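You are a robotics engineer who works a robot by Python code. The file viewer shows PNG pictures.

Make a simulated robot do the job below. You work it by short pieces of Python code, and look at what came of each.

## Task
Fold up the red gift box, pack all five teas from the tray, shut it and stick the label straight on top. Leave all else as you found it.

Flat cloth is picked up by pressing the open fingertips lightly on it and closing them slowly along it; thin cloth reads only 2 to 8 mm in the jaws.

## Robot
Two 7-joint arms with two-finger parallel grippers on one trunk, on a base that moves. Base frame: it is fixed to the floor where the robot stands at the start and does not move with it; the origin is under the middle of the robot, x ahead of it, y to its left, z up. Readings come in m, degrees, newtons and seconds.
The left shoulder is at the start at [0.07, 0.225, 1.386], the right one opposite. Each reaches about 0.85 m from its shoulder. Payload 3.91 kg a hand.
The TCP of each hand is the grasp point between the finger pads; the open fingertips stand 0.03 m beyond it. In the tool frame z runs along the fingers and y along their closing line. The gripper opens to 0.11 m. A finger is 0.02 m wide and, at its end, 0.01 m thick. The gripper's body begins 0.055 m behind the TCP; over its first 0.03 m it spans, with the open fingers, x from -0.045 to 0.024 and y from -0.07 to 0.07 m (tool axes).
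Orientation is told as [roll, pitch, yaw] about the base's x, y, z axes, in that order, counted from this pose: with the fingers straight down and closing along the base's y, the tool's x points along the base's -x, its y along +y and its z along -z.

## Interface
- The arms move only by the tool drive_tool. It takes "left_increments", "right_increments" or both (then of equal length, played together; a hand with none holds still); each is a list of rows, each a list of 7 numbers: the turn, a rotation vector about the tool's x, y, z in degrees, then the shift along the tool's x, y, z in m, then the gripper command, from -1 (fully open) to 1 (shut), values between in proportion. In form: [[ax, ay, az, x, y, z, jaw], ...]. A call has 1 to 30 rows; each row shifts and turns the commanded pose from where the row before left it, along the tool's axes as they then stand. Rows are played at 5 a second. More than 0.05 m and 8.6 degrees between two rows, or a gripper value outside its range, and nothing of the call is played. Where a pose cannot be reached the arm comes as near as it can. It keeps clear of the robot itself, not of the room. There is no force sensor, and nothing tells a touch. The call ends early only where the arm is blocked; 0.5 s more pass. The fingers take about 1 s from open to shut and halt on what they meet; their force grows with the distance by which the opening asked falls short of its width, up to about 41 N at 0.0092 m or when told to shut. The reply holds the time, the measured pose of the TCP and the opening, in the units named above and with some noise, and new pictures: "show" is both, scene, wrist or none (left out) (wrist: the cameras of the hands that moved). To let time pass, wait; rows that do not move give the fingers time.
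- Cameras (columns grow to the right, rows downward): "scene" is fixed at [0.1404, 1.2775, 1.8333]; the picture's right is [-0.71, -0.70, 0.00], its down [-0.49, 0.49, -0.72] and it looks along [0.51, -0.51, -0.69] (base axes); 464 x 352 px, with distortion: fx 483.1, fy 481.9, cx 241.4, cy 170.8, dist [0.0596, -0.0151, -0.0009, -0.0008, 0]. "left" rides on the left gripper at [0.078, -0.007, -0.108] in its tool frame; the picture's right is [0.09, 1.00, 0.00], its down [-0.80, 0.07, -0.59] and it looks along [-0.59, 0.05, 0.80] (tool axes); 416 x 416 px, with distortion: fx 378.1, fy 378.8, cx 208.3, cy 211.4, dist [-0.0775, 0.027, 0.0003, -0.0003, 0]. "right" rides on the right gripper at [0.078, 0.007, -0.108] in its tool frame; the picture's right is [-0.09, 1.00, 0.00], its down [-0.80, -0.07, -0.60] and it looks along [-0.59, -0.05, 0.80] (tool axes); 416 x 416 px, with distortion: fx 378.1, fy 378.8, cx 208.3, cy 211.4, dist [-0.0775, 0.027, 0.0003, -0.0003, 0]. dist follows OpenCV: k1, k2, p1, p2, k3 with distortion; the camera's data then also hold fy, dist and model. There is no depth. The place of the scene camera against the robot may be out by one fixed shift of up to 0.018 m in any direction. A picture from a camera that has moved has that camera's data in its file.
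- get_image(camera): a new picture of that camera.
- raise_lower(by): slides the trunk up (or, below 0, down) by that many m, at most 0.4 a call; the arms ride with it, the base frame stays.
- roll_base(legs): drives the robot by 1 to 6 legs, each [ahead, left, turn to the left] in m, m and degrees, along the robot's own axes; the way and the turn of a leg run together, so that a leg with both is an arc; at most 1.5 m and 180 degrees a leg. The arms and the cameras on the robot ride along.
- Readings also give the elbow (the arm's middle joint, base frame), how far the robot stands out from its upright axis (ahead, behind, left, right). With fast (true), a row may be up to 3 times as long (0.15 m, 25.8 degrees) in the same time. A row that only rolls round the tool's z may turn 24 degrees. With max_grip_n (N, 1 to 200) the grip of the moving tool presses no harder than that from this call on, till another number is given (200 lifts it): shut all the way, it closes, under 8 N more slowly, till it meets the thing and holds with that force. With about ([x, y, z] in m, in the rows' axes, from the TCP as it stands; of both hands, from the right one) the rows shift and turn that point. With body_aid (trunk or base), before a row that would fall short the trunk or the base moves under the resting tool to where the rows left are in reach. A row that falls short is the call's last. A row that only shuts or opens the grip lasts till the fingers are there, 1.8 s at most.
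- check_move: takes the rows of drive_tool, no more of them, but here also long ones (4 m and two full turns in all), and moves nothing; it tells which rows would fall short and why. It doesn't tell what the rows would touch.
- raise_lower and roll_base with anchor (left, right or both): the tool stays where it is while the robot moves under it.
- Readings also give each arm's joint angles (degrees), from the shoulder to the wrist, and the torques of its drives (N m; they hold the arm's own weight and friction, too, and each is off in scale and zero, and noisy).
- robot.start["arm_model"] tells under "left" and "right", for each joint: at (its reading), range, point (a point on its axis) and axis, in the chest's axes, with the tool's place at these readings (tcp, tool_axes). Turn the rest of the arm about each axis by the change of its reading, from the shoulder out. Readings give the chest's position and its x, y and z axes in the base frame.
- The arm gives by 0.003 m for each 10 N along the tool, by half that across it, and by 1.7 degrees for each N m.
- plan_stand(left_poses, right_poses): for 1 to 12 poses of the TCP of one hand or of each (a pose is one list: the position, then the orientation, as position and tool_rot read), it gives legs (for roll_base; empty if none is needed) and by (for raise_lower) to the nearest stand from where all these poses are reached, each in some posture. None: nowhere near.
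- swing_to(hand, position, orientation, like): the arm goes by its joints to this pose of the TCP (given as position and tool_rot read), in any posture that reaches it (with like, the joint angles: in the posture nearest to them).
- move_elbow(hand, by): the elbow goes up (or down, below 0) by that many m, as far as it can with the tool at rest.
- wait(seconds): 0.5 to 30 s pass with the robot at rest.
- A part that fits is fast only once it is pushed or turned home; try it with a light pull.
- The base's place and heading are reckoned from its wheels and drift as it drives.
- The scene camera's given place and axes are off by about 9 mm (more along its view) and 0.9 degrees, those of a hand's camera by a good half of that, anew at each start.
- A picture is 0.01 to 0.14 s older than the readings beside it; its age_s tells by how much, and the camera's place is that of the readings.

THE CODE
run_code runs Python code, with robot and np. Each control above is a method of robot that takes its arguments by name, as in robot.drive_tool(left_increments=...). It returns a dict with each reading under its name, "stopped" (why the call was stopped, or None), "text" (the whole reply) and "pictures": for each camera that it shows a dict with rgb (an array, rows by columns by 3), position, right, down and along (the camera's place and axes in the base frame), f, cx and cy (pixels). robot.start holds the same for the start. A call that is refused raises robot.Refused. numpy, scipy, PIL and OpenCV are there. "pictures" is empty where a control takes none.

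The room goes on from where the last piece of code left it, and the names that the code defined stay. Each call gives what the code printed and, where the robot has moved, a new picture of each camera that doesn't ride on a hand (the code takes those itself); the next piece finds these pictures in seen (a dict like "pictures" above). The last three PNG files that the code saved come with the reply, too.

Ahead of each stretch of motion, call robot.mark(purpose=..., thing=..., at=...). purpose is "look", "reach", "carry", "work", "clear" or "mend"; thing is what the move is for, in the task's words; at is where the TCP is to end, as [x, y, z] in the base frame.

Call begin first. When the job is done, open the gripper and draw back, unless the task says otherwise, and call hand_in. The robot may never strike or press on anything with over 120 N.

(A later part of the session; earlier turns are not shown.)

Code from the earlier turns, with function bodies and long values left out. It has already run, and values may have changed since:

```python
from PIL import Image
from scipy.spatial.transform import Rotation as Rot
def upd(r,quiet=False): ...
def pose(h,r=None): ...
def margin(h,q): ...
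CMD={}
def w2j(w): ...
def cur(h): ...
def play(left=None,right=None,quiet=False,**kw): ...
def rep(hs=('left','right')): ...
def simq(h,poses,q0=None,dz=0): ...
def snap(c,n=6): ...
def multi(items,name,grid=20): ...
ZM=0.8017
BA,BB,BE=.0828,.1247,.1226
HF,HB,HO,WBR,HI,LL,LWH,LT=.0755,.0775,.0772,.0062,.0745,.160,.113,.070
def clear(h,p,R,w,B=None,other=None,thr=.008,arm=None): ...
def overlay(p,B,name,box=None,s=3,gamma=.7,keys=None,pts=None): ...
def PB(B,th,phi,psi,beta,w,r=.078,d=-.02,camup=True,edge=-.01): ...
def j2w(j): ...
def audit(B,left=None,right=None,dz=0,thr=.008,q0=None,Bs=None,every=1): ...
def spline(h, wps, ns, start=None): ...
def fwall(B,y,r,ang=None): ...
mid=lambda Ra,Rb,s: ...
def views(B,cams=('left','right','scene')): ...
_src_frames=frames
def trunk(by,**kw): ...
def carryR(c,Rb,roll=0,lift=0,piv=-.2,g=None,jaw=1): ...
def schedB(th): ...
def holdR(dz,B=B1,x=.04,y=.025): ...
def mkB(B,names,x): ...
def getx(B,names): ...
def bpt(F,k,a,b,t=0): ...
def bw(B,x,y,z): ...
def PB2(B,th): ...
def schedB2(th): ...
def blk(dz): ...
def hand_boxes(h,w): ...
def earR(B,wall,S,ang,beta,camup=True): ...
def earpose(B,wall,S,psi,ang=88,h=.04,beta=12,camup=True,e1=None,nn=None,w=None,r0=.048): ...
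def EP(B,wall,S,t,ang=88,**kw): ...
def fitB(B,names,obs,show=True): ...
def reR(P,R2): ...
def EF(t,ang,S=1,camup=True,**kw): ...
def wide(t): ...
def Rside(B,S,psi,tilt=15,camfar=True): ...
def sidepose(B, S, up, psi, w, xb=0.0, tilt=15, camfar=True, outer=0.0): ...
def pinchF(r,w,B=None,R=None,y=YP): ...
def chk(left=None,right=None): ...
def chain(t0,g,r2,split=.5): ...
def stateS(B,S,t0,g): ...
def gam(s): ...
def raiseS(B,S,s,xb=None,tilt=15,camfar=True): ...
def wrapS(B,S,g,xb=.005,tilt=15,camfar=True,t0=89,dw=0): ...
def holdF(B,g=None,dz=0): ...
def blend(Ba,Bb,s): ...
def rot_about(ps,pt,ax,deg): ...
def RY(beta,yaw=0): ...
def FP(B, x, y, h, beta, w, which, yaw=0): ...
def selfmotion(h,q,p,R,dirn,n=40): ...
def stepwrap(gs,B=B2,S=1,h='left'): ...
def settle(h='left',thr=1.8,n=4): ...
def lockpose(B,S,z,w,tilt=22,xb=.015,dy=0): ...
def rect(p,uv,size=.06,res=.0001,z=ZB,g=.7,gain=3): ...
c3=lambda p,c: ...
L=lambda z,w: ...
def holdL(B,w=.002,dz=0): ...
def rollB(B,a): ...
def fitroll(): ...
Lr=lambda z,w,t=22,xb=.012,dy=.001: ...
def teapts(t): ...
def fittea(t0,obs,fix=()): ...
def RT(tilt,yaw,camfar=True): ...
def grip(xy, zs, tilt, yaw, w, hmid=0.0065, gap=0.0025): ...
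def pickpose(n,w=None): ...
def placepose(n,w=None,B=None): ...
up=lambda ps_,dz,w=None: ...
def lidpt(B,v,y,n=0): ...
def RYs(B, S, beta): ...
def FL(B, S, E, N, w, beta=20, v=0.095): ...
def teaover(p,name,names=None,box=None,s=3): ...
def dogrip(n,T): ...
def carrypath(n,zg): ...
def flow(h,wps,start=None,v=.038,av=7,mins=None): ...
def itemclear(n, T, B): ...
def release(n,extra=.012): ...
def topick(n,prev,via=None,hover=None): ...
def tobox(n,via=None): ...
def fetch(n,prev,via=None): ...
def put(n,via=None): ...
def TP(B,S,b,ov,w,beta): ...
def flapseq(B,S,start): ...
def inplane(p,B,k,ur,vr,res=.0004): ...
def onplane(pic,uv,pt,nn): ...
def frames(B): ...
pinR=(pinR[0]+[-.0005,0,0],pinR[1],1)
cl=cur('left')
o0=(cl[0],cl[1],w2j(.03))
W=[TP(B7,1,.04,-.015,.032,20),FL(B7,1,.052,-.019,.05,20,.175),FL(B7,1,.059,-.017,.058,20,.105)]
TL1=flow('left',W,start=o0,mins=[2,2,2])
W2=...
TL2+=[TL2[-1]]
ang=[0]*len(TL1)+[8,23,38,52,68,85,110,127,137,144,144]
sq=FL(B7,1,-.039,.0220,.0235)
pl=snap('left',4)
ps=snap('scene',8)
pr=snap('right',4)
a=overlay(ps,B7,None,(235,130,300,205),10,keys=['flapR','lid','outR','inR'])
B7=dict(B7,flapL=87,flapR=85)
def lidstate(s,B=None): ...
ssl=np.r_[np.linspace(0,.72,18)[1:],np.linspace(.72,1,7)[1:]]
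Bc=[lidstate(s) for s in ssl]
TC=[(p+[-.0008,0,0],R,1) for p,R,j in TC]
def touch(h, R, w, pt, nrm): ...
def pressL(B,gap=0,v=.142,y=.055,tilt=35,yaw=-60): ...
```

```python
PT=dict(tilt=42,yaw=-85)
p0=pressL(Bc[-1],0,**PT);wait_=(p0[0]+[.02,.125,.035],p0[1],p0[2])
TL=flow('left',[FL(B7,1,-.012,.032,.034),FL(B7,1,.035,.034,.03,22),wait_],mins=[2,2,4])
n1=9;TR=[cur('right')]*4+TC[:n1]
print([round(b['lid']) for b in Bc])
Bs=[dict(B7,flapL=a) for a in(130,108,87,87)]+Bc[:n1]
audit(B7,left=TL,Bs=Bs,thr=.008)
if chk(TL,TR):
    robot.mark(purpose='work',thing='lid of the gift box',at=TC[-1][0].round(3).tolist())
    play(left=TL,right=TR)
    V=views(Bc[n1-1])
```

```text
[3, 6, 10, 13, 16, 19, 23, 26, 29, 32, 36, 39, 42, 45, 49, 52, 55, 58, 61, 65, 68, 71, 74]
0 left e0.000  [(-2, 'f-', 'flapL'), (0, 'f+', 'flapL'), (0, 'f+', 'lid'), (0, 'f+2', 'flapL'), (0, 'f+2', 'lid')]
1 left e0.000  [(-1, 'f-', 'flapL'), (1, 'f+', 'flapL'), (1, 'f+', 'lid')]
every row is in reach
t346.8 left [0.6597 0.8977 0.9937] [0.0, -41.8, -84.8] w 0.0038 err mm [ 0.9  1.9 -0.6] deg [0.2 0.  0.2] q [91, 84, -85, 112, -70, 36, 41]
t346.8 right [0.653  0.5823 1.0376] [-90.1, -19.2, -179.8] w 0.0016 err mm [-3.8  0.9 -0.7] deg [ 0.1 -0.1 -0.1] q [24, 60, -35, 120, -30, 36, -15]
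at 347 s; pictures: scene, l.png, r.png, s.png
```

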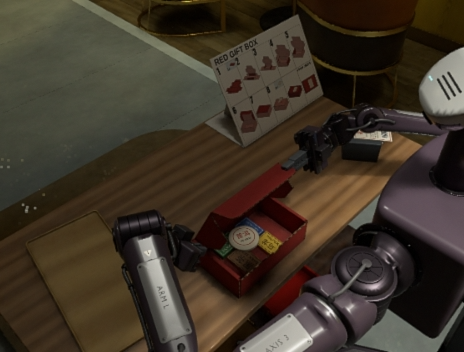

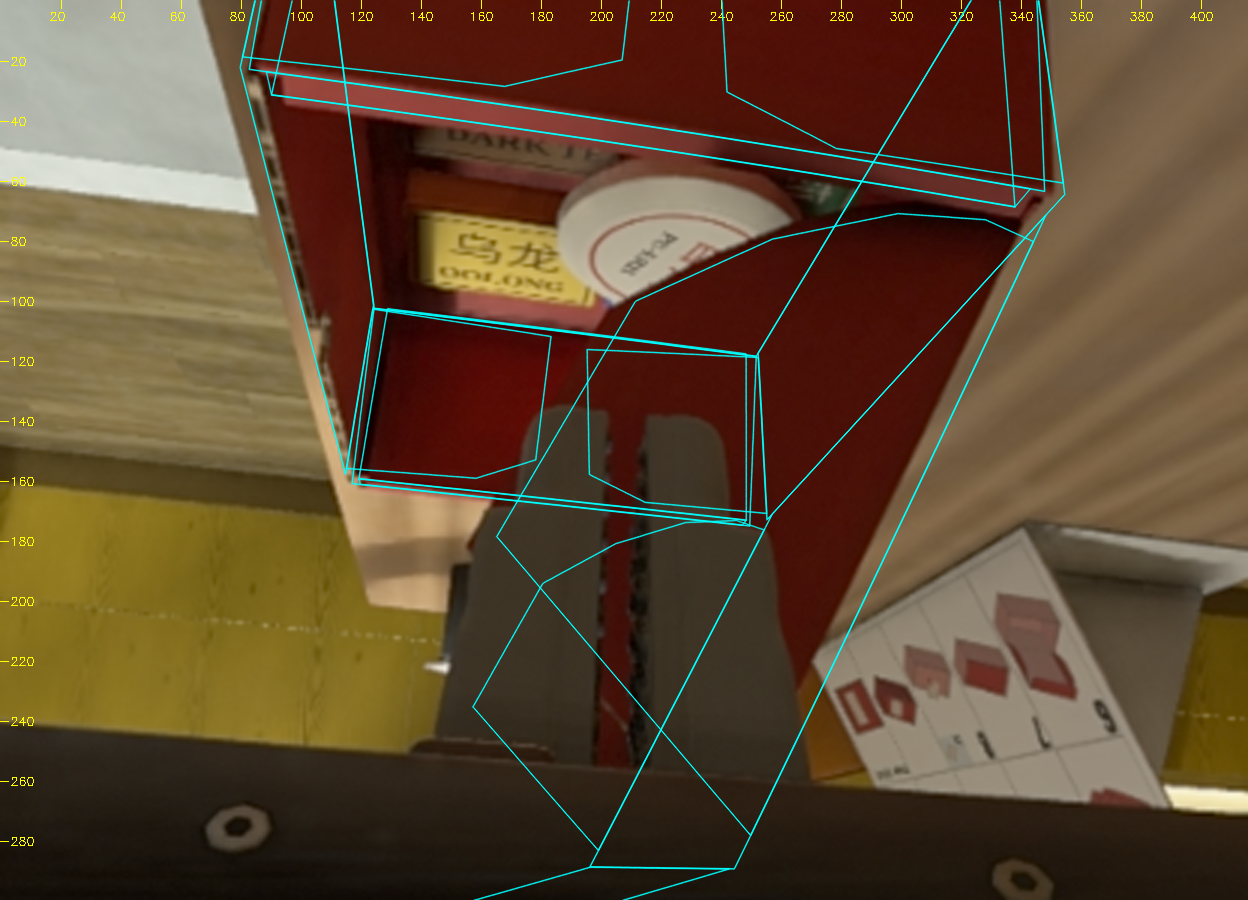

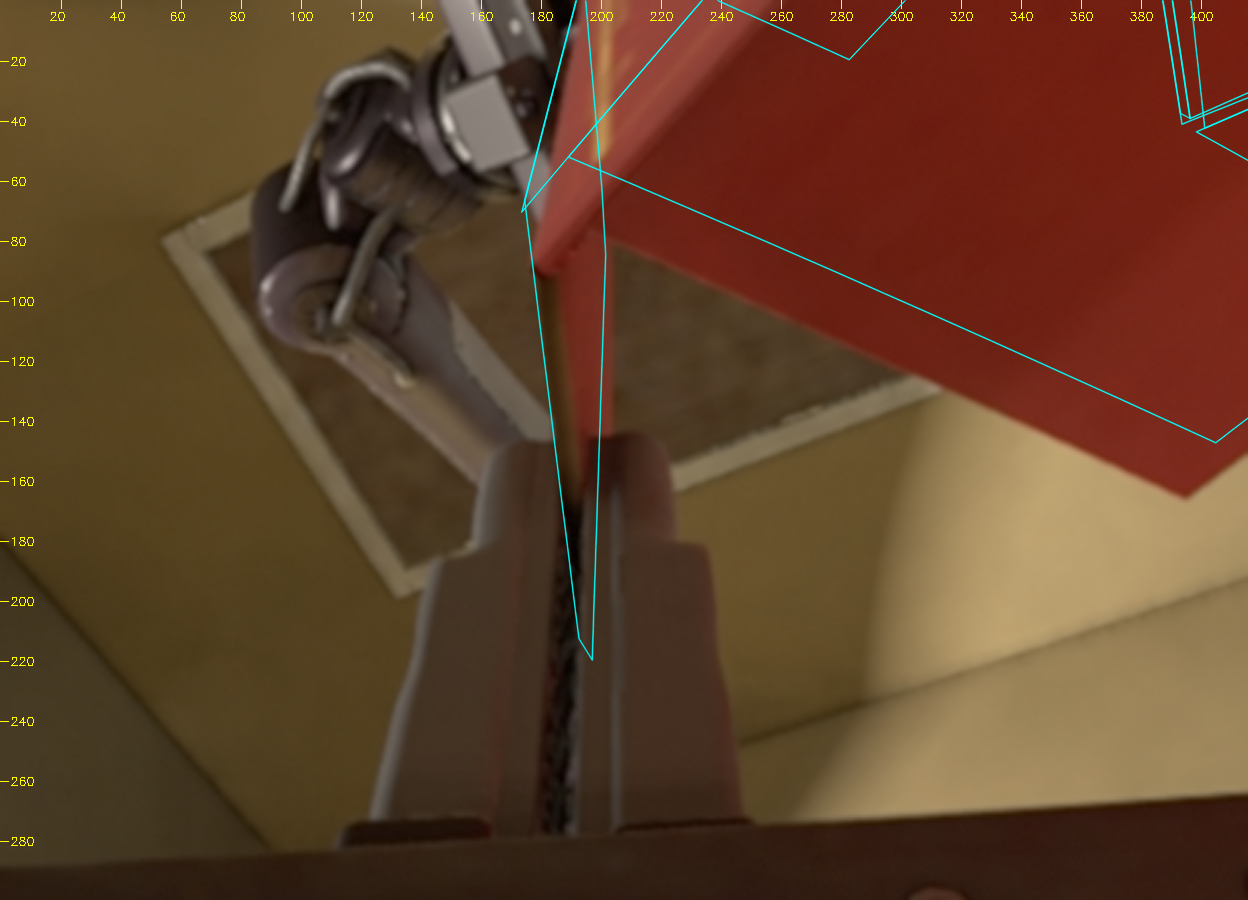

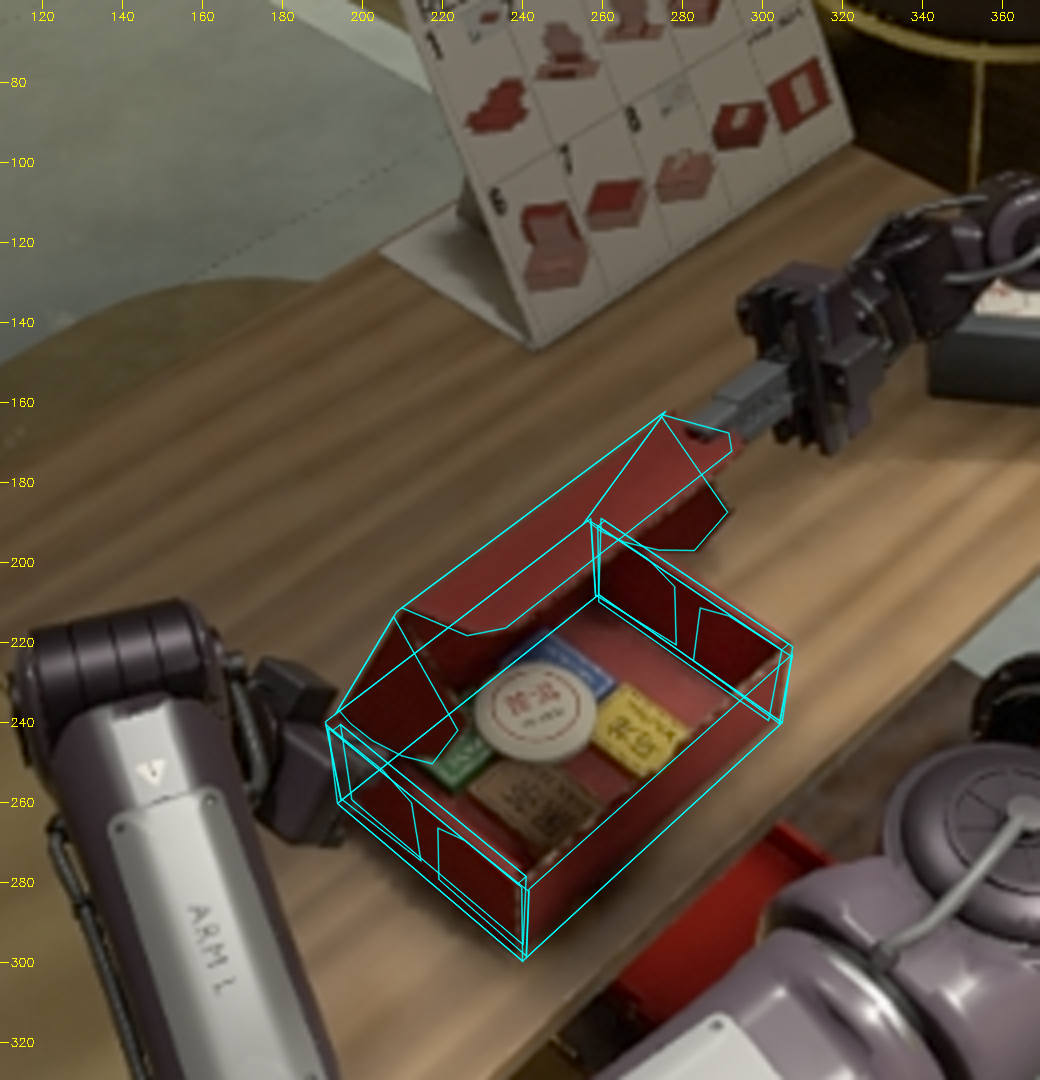

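```python
TC2=[(p+[.0028*min(1,max(0,(i-n1+1)/3)),0,0],R,1) for i,(p,R,j) in enumerate(TC)]
n2=20
print(chk(right=TC2[n1:]))
play(right=TC2[n1:n2])
V=views(Bc[n2-1])
```

```text
every row is in reach
True
t350.0 right [0.6034 0.5813 0.9231] [-90.0, 63.8, -179.5] w 0.0016 err mm [-2.8  0.2  0. ] deg [-0.   0.2  0.2] q [21, 64, -55, 116, -19, 40, -114]
at 350 s; pictures: scene, l.png, r.png, s.png
```

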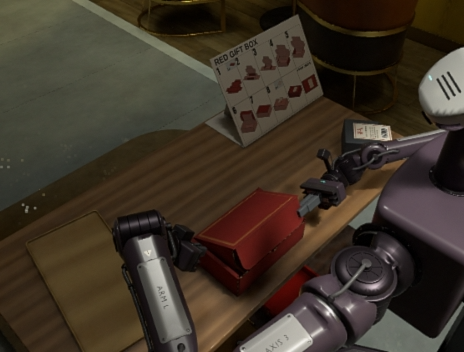

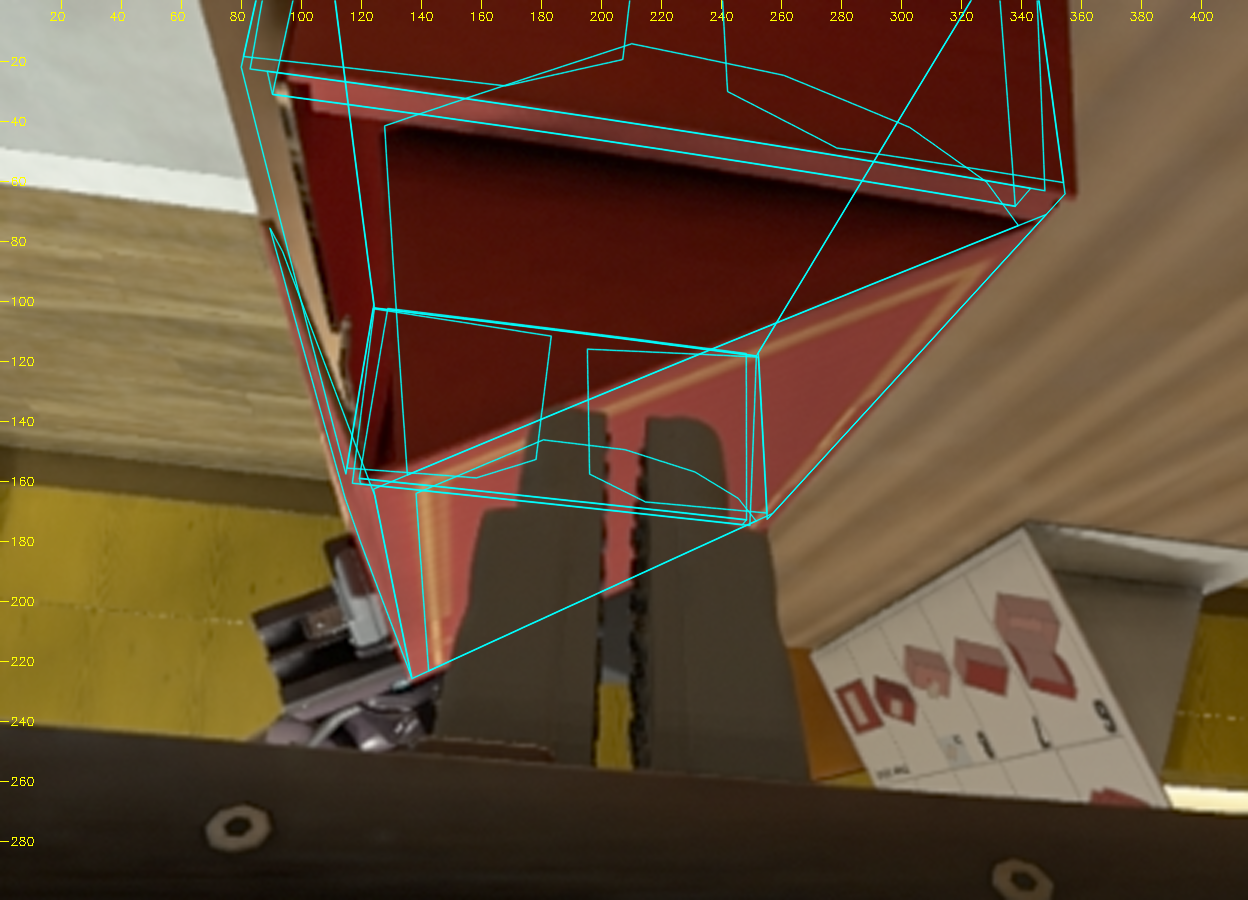

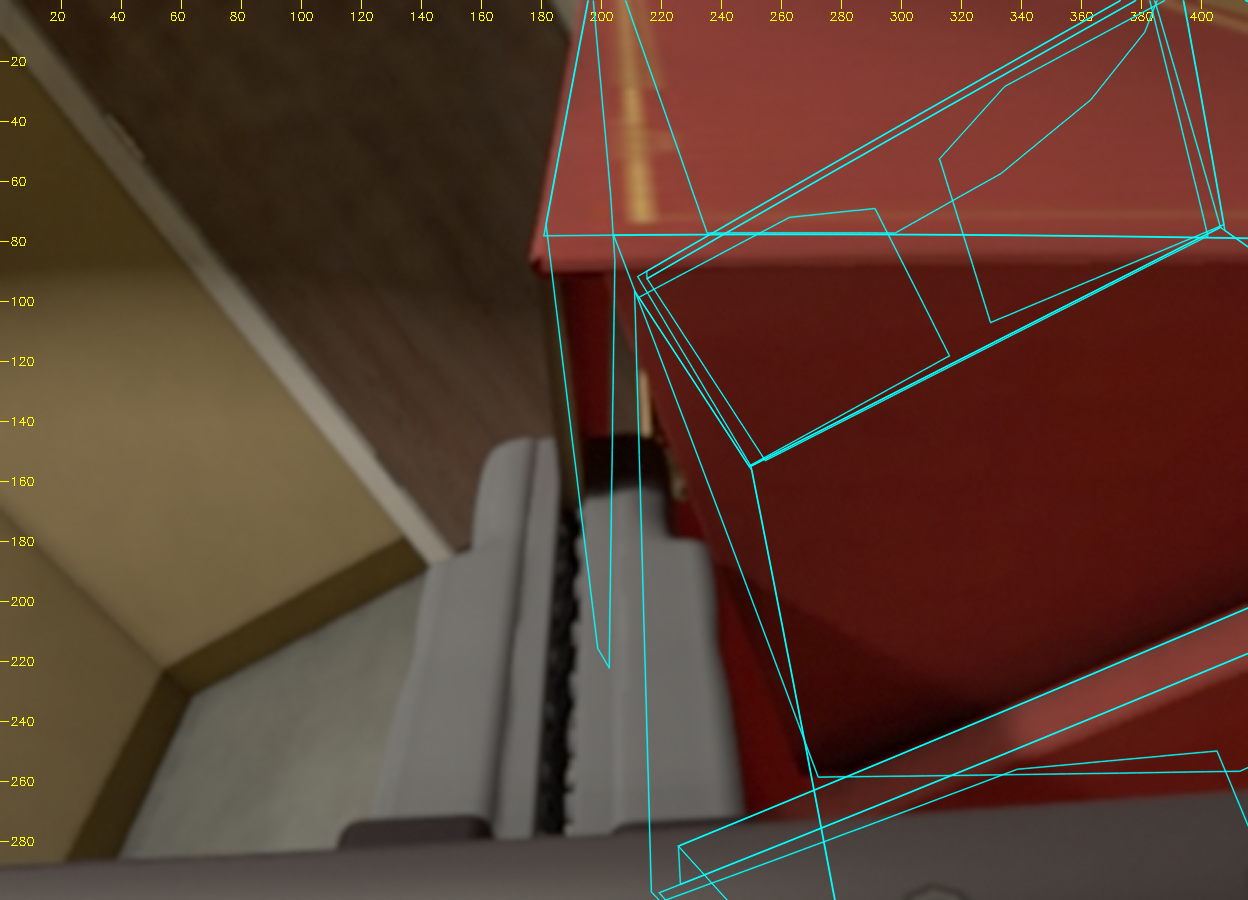

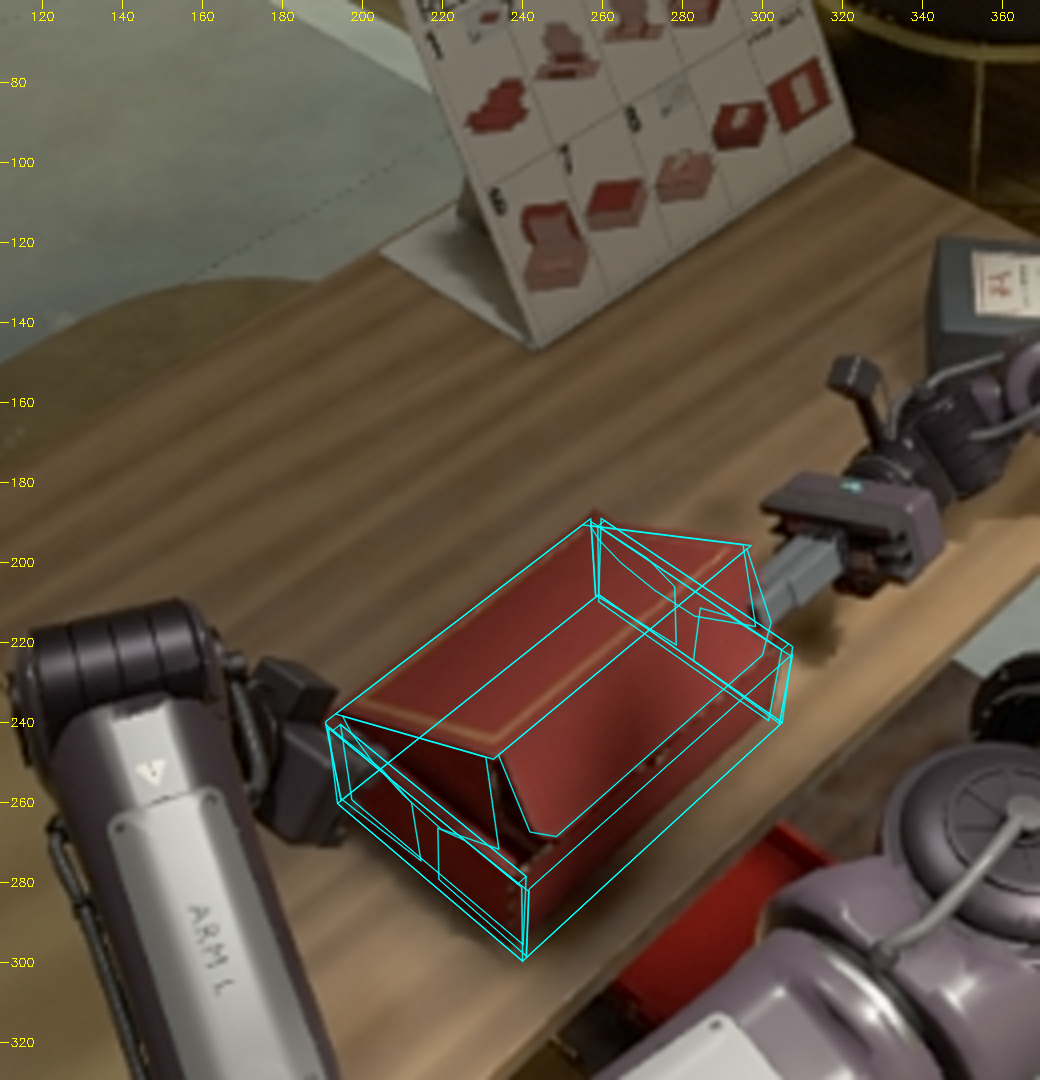

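```python
pl=V['left'];pr=V['right']
multi([(pl,(75,0,160,240),4,.6),(pl,(310,0,380,120),4,.6)],'z.png',grid=10)
```

```text
at 350 s; pictures: z.png
```

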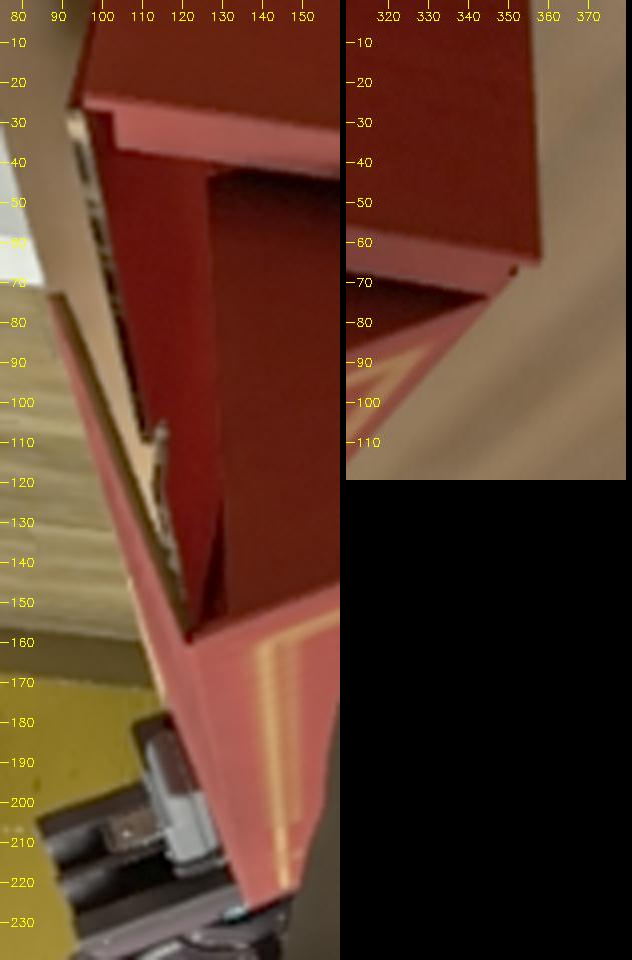

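```python
Y=B7['R'][:,1]
def side(uv,y): 
    X=onplane(pl,uv,bw(B7,0,y,0),Y);return B7['R'].T@(X-B7['c'])
for dy in(0,-.002):
    P={k:side(uv,y+dy)[[0,2]] for k,(uv,y) in dict(front=((93.5,28),.1213),wf=((95.5,22.5),.1257),wb=((358,65),.1257),tip=((88.8,73),.094),edge=((121.7,159),.111),hinge=((345.5,74.5),.113)).items()}
    print({k:(v*1e3).round(1).tolist() for k,v in P.items()})
    d=lambda a,b:np.linalg.norm(P[a]-P[b])*1e3
    a=P['edge']-P['hinge'];b=P['tip']-P['edge']
    print('LL',d('edge','hinge').round(1),'LT',d('tip','edge').round(1),'tau',np.degrees(np.arccos(a@b/np.linalg.norm(a)/np.linalg.norm(b))).round(1),'open',np.degrees(np.arctan2(a[1],-a[0])).round(1),'r tip',d('tip','hinge').round(1),'r wall',d('front','hinge').round(1))
p,R=pose('right');print(B7['R'].T@(p-B7['c']),R[:,0],Bc[n2-1]['lid'],Bc[n2-1]['tuck'])
```

```text
{'front': [-76.9, 78.5], 'wf': [-75.3, 77.9], 'wb': [89.4, 79.1], 'tip': [-81.7, 92.7], 'edge': [-52.0, 154.8], 'hinge': [87.4, 78.7]}
LL 158.9 LT 68.8 tau 93.1 open 28.6 r tip 169.7 r wall 164.3
{'front': [-77.4, 77.1], 'wf': [-75.7, 76.4], 'wb': [90.6, 77.6], 'tip': [-82.1, 91.5], 'edge': [-52.3, 154.1], 'hinge': [88.5, 77.3]}
LL 160.4 LT 69.3 tau 93.1 open 28.6 r tip 171.3 r wall 165.9
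[-0.06873367 -0.12084177  0.1214    ] [0.44148904 0.00385282 0.89725837] 64.66666666666666 94.33333333333333
at 350 s; pictures: none, as the robot has not moved
```

```python
B8=dict(B7,c=np.array([.6772,.7015,ZM]),front=90,back=88.5,lid=63.1,tuck=92.3,flapL=88,flapR=88)
def gripT(B):
    o,u,v,n,_=frames(B)['tuck'];return o,np.c_[u,v,n]
o_,M_=gripT(B8);pm,Rm=pose('right');pc,Rc_=CMD['right'];gT=(M_.T@(pm-o_),M_.T@Rc_);offT=pc-pm
print(gT[0].round(4),np.degrees(Rot.from_matrix(TP(B8,-1,.037,.018,0,0)[1].T@Rc_).as_rotvec()).round(1),offT)
def holdT(B,j=1):
    o,M=gripT(B);return (o+M@gT[0]+offT,M@gT[1],j)
Bn=dict(B8,tuck=97.5,lid=63.3)
play(right=[holdT(dict(B8,tuck=95)),holdT(Bn)])
pl=snap('left',4);pr=snap('right',4)
a=overlay(pl,Bn,None,(70,0,170,240),4,keys=['tuck','front','lid','outL']);b=overlay(pr,Bn,None,(160,60,280,300),4,keys=['tuck','flapR','lid']);c_=overlay(pl,Bn,None,(300,0,380,240),4,keys=['tuck','back','lid','outL'])
Image.fromarray(np.hstack([a,c_,b])).save('z.png')
```

```text
[ 0.0356 -0.1198 -0.0012] [ 0.  -0.  -0.1] [ 2.78353758e-03 -1.54130055e-04 -2.53694015e-05]
t350.7 right [0.6087 0.5824 0.9209] [-90.0, 68.9, -179.7] w 0.0016 err mm [-0.2  1.2 -0.2] deg [-0.   0.5  0. ] q [21, 63, -56, 116, -19, 40, -118]
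at 351 s; pictures: scene, z.png
```

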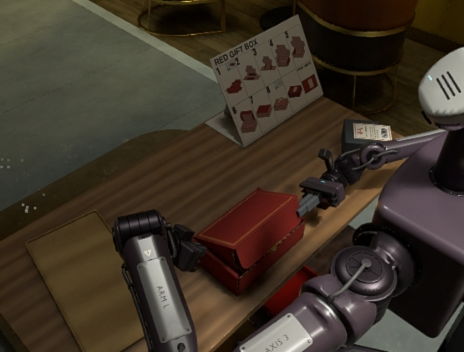

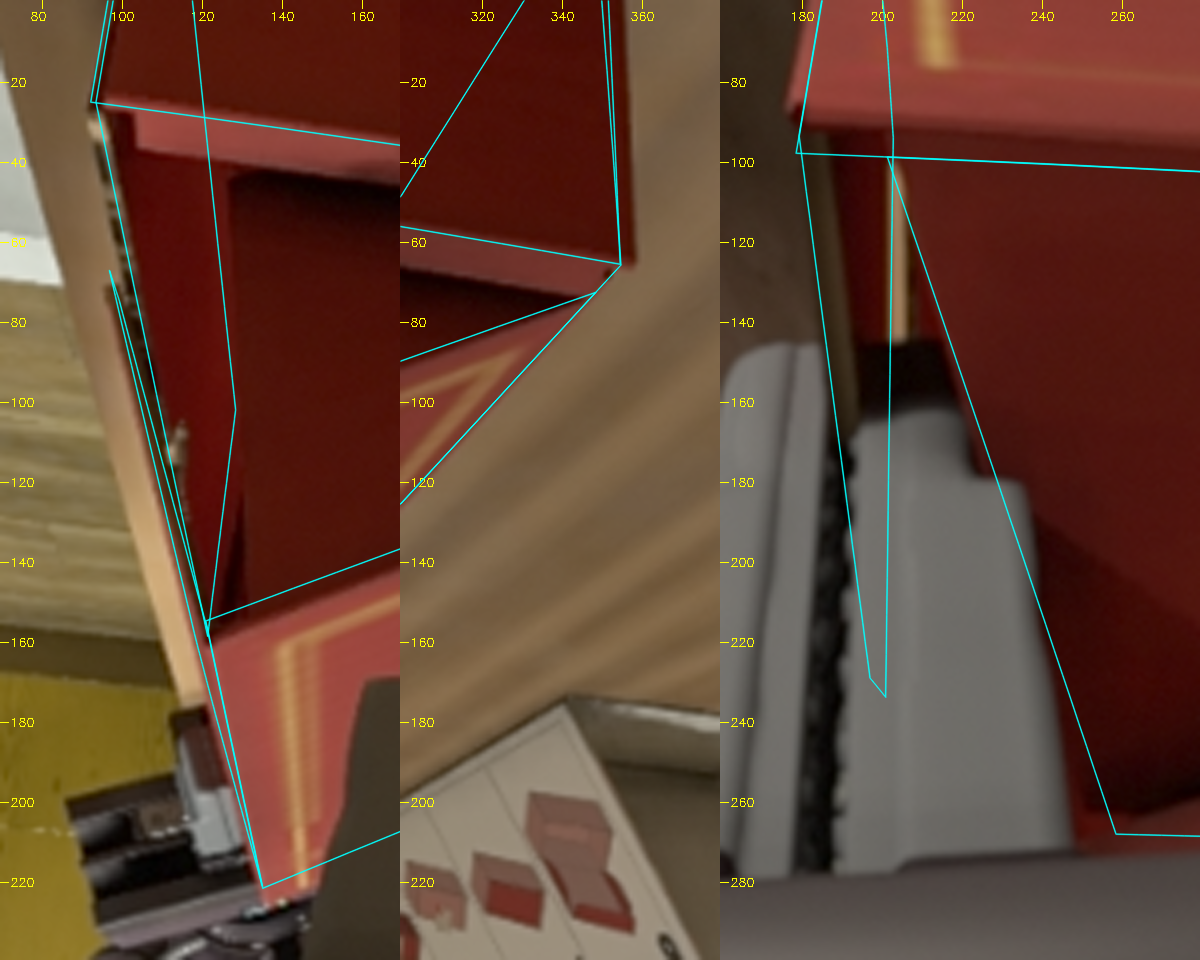

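```python
multi([(pl,(80,10,135,170),6,.55),(pl,(325,50,370,90),6,.55),(pr,(195,120,260,210),8,.55)],'z.png',grid=10)
def gaps(front,tip,edge,hinge,dy=-.001):
    P={k:side(uv,y+dy)[[0,2]] for k,(uv,y) in dict(front=(front,.1213),tip=(tip,.094),edge=(edge,.111),hinge=(hinge,.113)).items()}
    P['hinge']=P['hinge']+[.0025,-.001]
    d=lambda a,b:np.linalg.norm(P[a]-P[b])*1e3;a=P['edge']-P['hinge'];b=P['tip']-P['edge']
    print({k:(v*1e3).round(1).tolist() for k,v in P.items()},'tau',np.degrees(np.arccos(a@b/np.linalg.norm(a)/np.linalg.norm(b))).round(1),'open',np.degrees(np.arctan2(a[1],-a[0])).round(1),'r tip',d('tip','hinge').round(1),'r wall',d('front','hinge').round(1))
gaps((93.5,28),(97,68),(121.7,159.5),(345.5,74.5))
```

```text
{'front': [-76.7, 77.7], 'tip': [-76.8, 87.6], 'edge': [-51.7, 154.5], 'hinge': [90.8, 76.7]} tau 98.1 open 28.6 r tip 167.9 r wall 167.6
at 351 s; pictures: z.png
```

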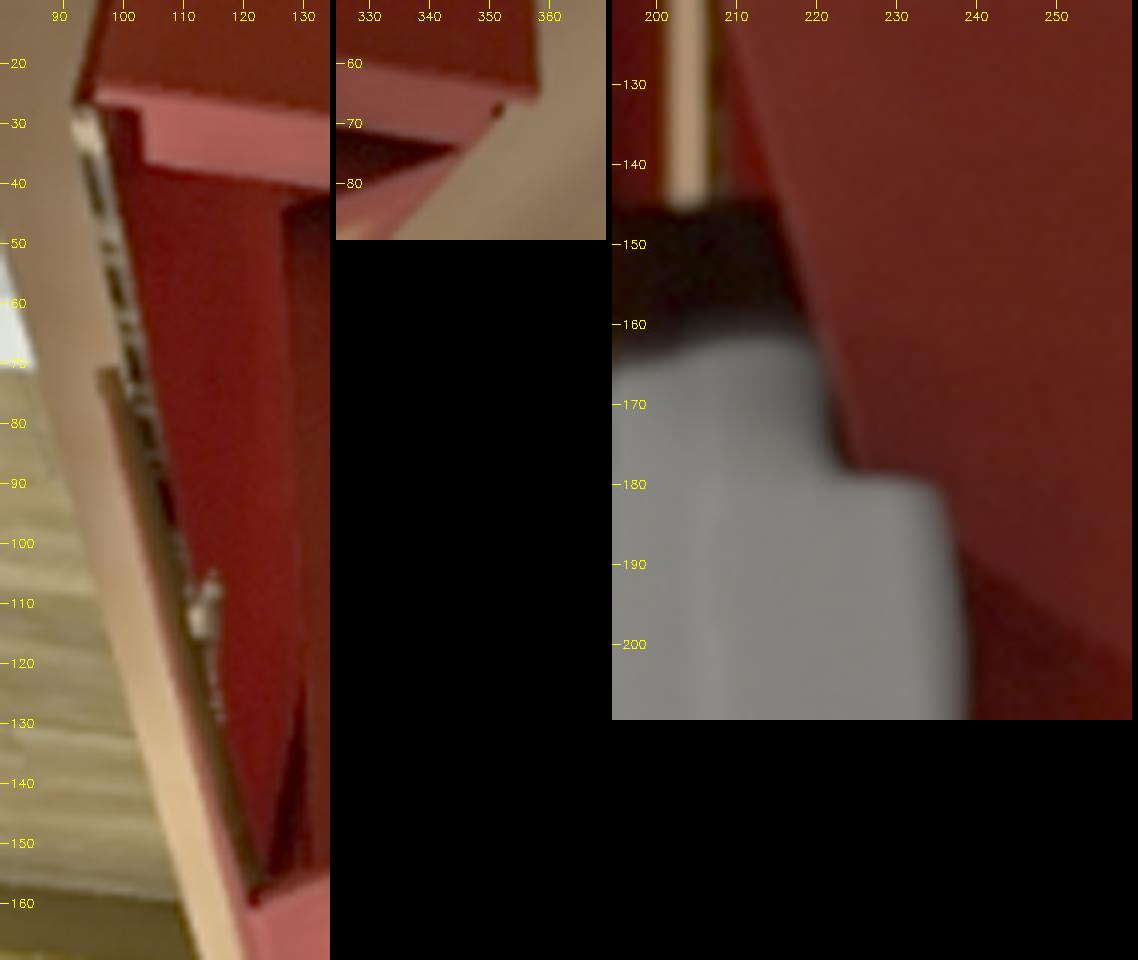

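```python
B8=dict(B8,tuck=97.5,lid=63.3)
def backstop(B,gap,y=.055,h=.016,tilt=42,yaw=-108,w=.05):
    return touch('left',RT(tilt,yaw,False),w,bw(B,BA+.0011+gap,y,h),B['R'][:,0])
for yaw,w in((-108,.05),(-115,.05),(-108,.08),(-115,.004)):
    bs=backstop(B8,0,yaw=yaw,w=w);print(yaw,w,bs[0].round(3),clear('left',bs[0],bs[1],w,B8,thr=.012))
bs=backstop(B8,-.001,yaw=-115,w=.05);c=cur('left')
W=[(np.array([.765,.885,.93]),mid(c[1],bs[1],.6),w2j(.04)),(bs[0]+[.016,.01,.02],bs[1],bs[2]),(bs[0]+[.006,0,0],bs[1],bs[2]),bs]
TL=flow('left',W);print(len(TL),audit(B8,left=TL,thr=.008),chk(left=TL))
```

```text
-108 0.05 [0.802 0.773 0.833] [(-6, 'palm', 'brL'), (-6, 'palm', 'outL'), (-3, 'palm', 'back'), (-1, 'f-', 'back'), (-1, 'palm', 'beL'), (-1, 'palm', 'inL'), (-1, 'palm', 'lid'), (0, 'f-2', 'back'), (0, 'palm', 'flapL'), (4, 'f+', 'table'), (4, 'f-', 'floor'), (4, 'f-', 'table'), (9, 'f-2', 'lid'), (12, 'f-2', 'flapL')]
-115 0.05 [0.803 0.767 0.833] [(-3, 'palm', 'outL'), (-1, 'f-', 'back'), (-1, 'palm', 'back'), (-1, 'palm', 'brL'), (1, 'palm', 'beL'), (1, 'palm', 'inL'), (2, 'f-2', 'back'), (3, 'palm', 'flapL'), (3, 'palm', 'lid'), (4, 'f+', 'table'), (4, 'f-', 'table'), (6, 'f-', 'floor')]
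-108 0.08 [0.816 0.768 0.833] [(-1, 'f-', 'back'), (0, 'f-2', 'back'), (1, 'palm', 'back'), (2, 'palm', 'beL'), (2, 'palm', 'flapL'), (2, 'palm', 'lid'), (4, 'f+', 'table'), (4, 'f-', 'floor'), (4, 'f-', 'table'), (5, 'palm', 'outL'), (6, 'palm', 'brL'), (6, 'palm', 'inL'), (9, 'f-2', 'lid'), (12, 'f-2', 'flapL')]
-115 0.004 [0.782 0.777 0.833] [(-4, 'palm', 'outL'), (-3, 'palm', 'brL'), (-1, 'f-', 'back'), (-1, 'palm', 'back'), (1, 'palm', 'beL'), (1, 'palm', 'inL'), (2, 'f-2', 'back'), (2, 'palm', 'flapL'), (2, 'palm', 'lid'), (4, 'f+', 'table'), (4, 'f-', 'table'), (6, 'f-', 'floor'), (11, 'f+', 'back')]
5 left e0.000  [(-1, 'f-', 'back'), (-1, 'f-', 'beL'), (2, 'f-', 'outL'), (3, 'f-', 'lid'), (4, 'f-', 'brL'), (4, 'f-', 'flapL')]
8 left e0.000  [(0, 'palm', 'back'), (2, 'palm', 'outL'), (3, 'palm', 'beL'), (4, 'f+', 'table'), (4, 'f-', 'back'), (4, 'f-', 'table')]
9 left e0.000  [(-3, 'palm', 'outL'), (-1, 'f-', 'back'), (-1, 'palm', 'back'), (-1, 'palm', 'brL'), (1, 'f-2', 'back'), (1, 'palm', 'beL')]
every row is in reach
10 {'left': array([  86.9337243 ,   23.42406597, -116.87533145,   49.4064736 ,
        -60.95038372,   57.50475527,    7.40082449])} True
at 351 s; pictures: scene
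```

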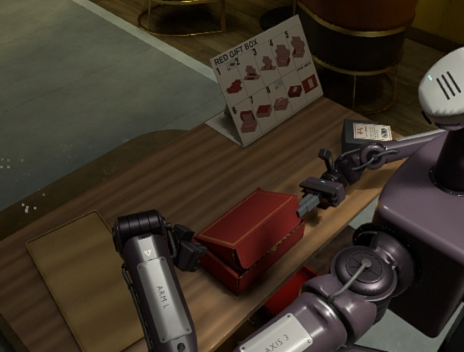

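```python
for y,yaw,w,tilt in((.085,-108,.085,42),(.075,-112,.09,42),(.07,-115,.1,42),(.095,-108,.06,42)):
    bs=backstop(B8,0,y=y,h=.02,yaw=yaw,w=w,tilt=tilt);print(y,yaw,w,bs[0].round(3),[c for c in clear('left',bs[0],bs[1],w,dict(B8,back=85),thr=.014) if c[1]!='f-'][:5])
bs=backstop(B8,-.001,y=.075,h=.02,yaw=-112,w=.09);c=cur('left')
W=[(np.array([.785,.885,.94]),mid(c[1],bs[1],.65),w2j(.09)),(bs[0]+[.016,.02,.025],bs[1],bs[2]),(bs[0]+[.006,0,0],bs[1],bs[2]),bs]
TL=flow('left',W);print(len(TL),audit(B8,left=TL,thr=.008),chk(left=TL))
```

```text
0.085 -108 0.085 [0.818 0.797 0.837] [(-2, 'f-2', 'back'), (1, 'f-2', 'beL'), (3, 'cam', 'tray'), (7, 'f-2', 'outL'), (8, 'f+', 'table')]
0.075 -112 0.09 [0.821 0.782 0.837] [(-1, 'f-2', 'back'), (6, 'f-2', 'beL'), (8, 'f+', 'table'), (9, 'f-2', 'flapL'), (9, 'f-2', 'lid')]
0.07 -115 0.1 [0.826 0.772 0.837] [(0, 'f-2', 'back'), (8, 'f+', 'table'), (9, 'f-2', 'lid'), (10, 'f-2', 'flapL'), (11, 'f-2', 'beL')]
0.095 -108 0.06 [0.806 0.811 0.837] [(-3, 'f-2', 'back'), (-1, 'f-2', 'beL'), (3, 'cam', 'tray'), (4, 'f-2', 'outL'), (6, 'f-2', 'inL')]
8 left e0.000  [(3, 'f-', 'back'), (5, 'f-2', 'back'), (8, 'f+', 'table'), (8, 'f-', 'table')]
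9 left e0.000  [(-1, 'f-', 'back'), (0, 'f-2', 'back'), (7, 'f-', 'floor'), (8, 'f+', 'table'), (8, 'f-', 'table')]
every row is in reach
10 {'left': array([  87.40918024,   21.99891515, -120.071209  ,   44.47977626,
        -58.84948614,   61.61510158,    9.18902808])} True
at 351 s; pictures: scene
```

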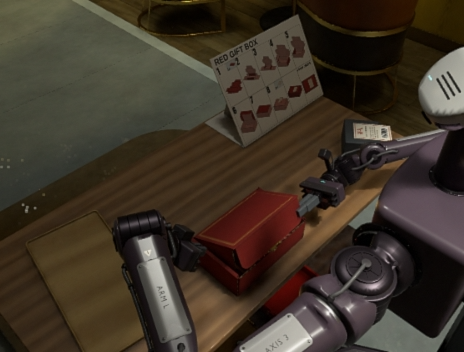

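```python
bs=backstop(B8,-.002,y=.072,h=.02,yaw=-116,w=.09);c=cur('left')
W=[(np.array([.785,.885,.94]),mid(c[1],bs[1],.65),w2j(.09)),(bs[0]+[.017,.02,.025],bs[1],bs[2]),(bs[0]+[.007,0,0],bs[1],bs[2]),bs]
TL=flow('left',W);audit(B8,left=TL,thr=.006)
def Bst(back,opening,tau,B=None): return dict(B or B8,back=back,lid=180-opening-back,tuck=tau)
offT=np.array([.001,0,0])
TR=[cur('right')]*len(TL)+[holdT(Bst(86,28.2,98.3)),holdT(Bst(83.5,28,99))]
print((TR[-1][0]-TR[0][0]).round(4))
if chk(TL,TR):
    robot.mark(purpose='work',thing='lid of the gift box',at=TR[-1][0].round(3).tolist())
    play(left=TL,right=TR)
    V=views(Bst(85,28,99))
```

```text
8 left e0.000  [(4, 'f-', 'back')]
9 left e0.000  [(-2, 'f-', 'back'), (0, 'f-2', 'back')]
[ 0.0055  0.0002 -0.0013]
every row is in reach
t353.4 left [0.8206 0.7782 0.8392] [0.0, -41.8, -116.0] w 0.0893 err mm [1.3 3.2 1.9] deg [ 0.2 -0.1  0. ] q [88, 19, -123, 43, -61, 65, 5]
t353.4 right [0.6114 0.5786 0.9189] [-90.0, 71.4, -178.9] w 0.0016 err mm [-3.1 -2.8 -0.9] deg [ 0.  -0.3  0.8] q [22, 63, -56, 115, -20, 41, -121]
at 353 s; pictures: scene, l.png, r.png, s.png
```

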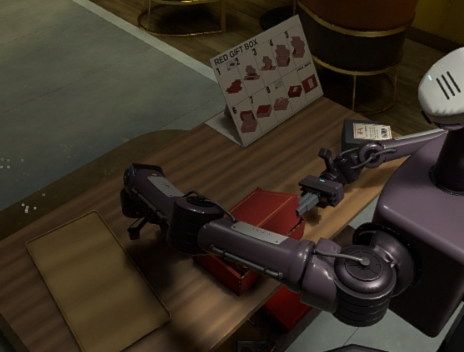

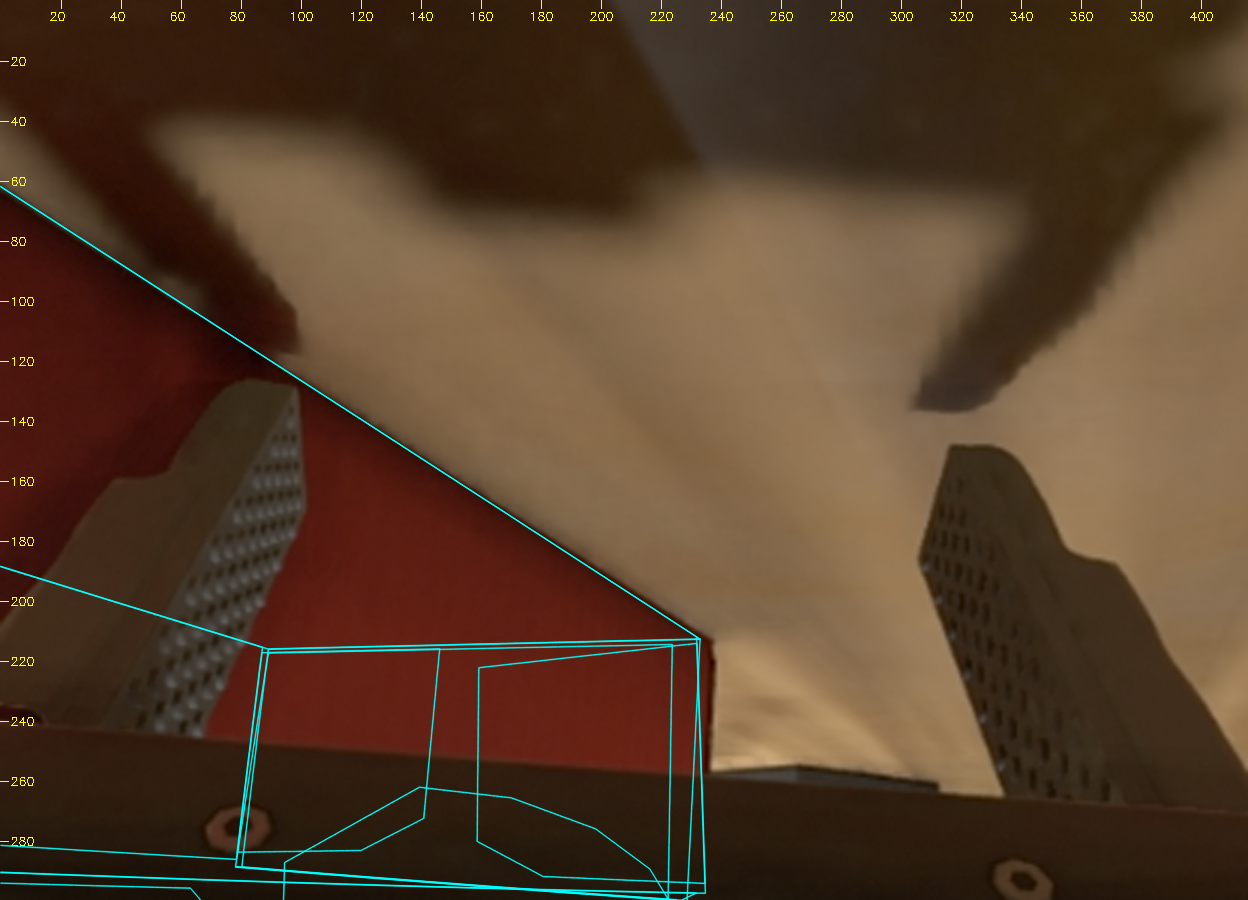

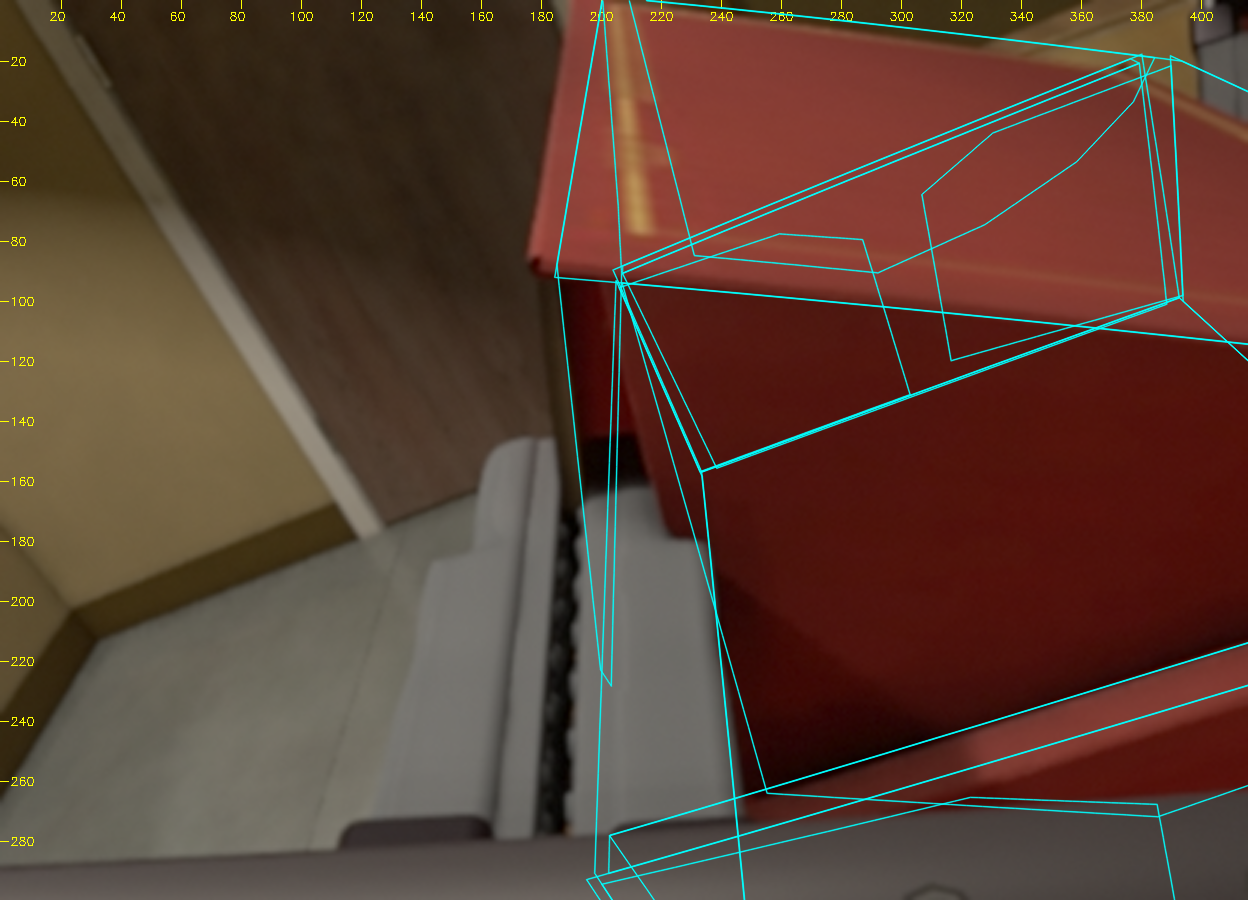

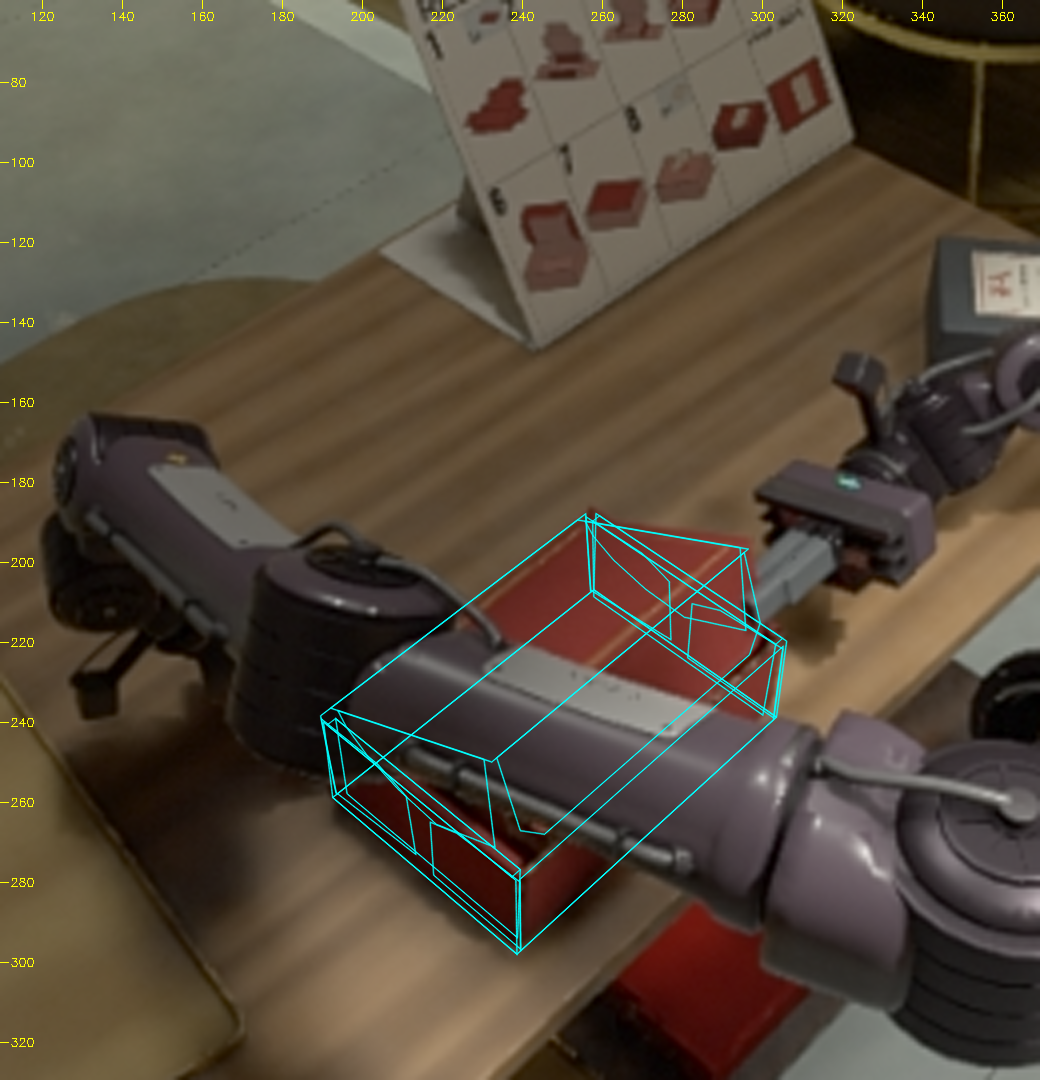

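```python
TR=[holdT(Bst(83.5,25.5,99)),holdT(Bst(83.5,23,99)),holdT(Bst(84,21,98))]
play(right=TR)
V=views(Bst(85,21,98),('right','scene'))
```

```text
t354.3 right [0.6082 0.5793 0.9008] [-90.2, 77.2, -179.3] w 0.0016 err mm [-1.  -2.   0.1] deg [ 0.  -0.1  0.6] q [22, 62, -58, 113, -19, 41, -129]
at 354 s; pictures: scene, r.png, s.png
```

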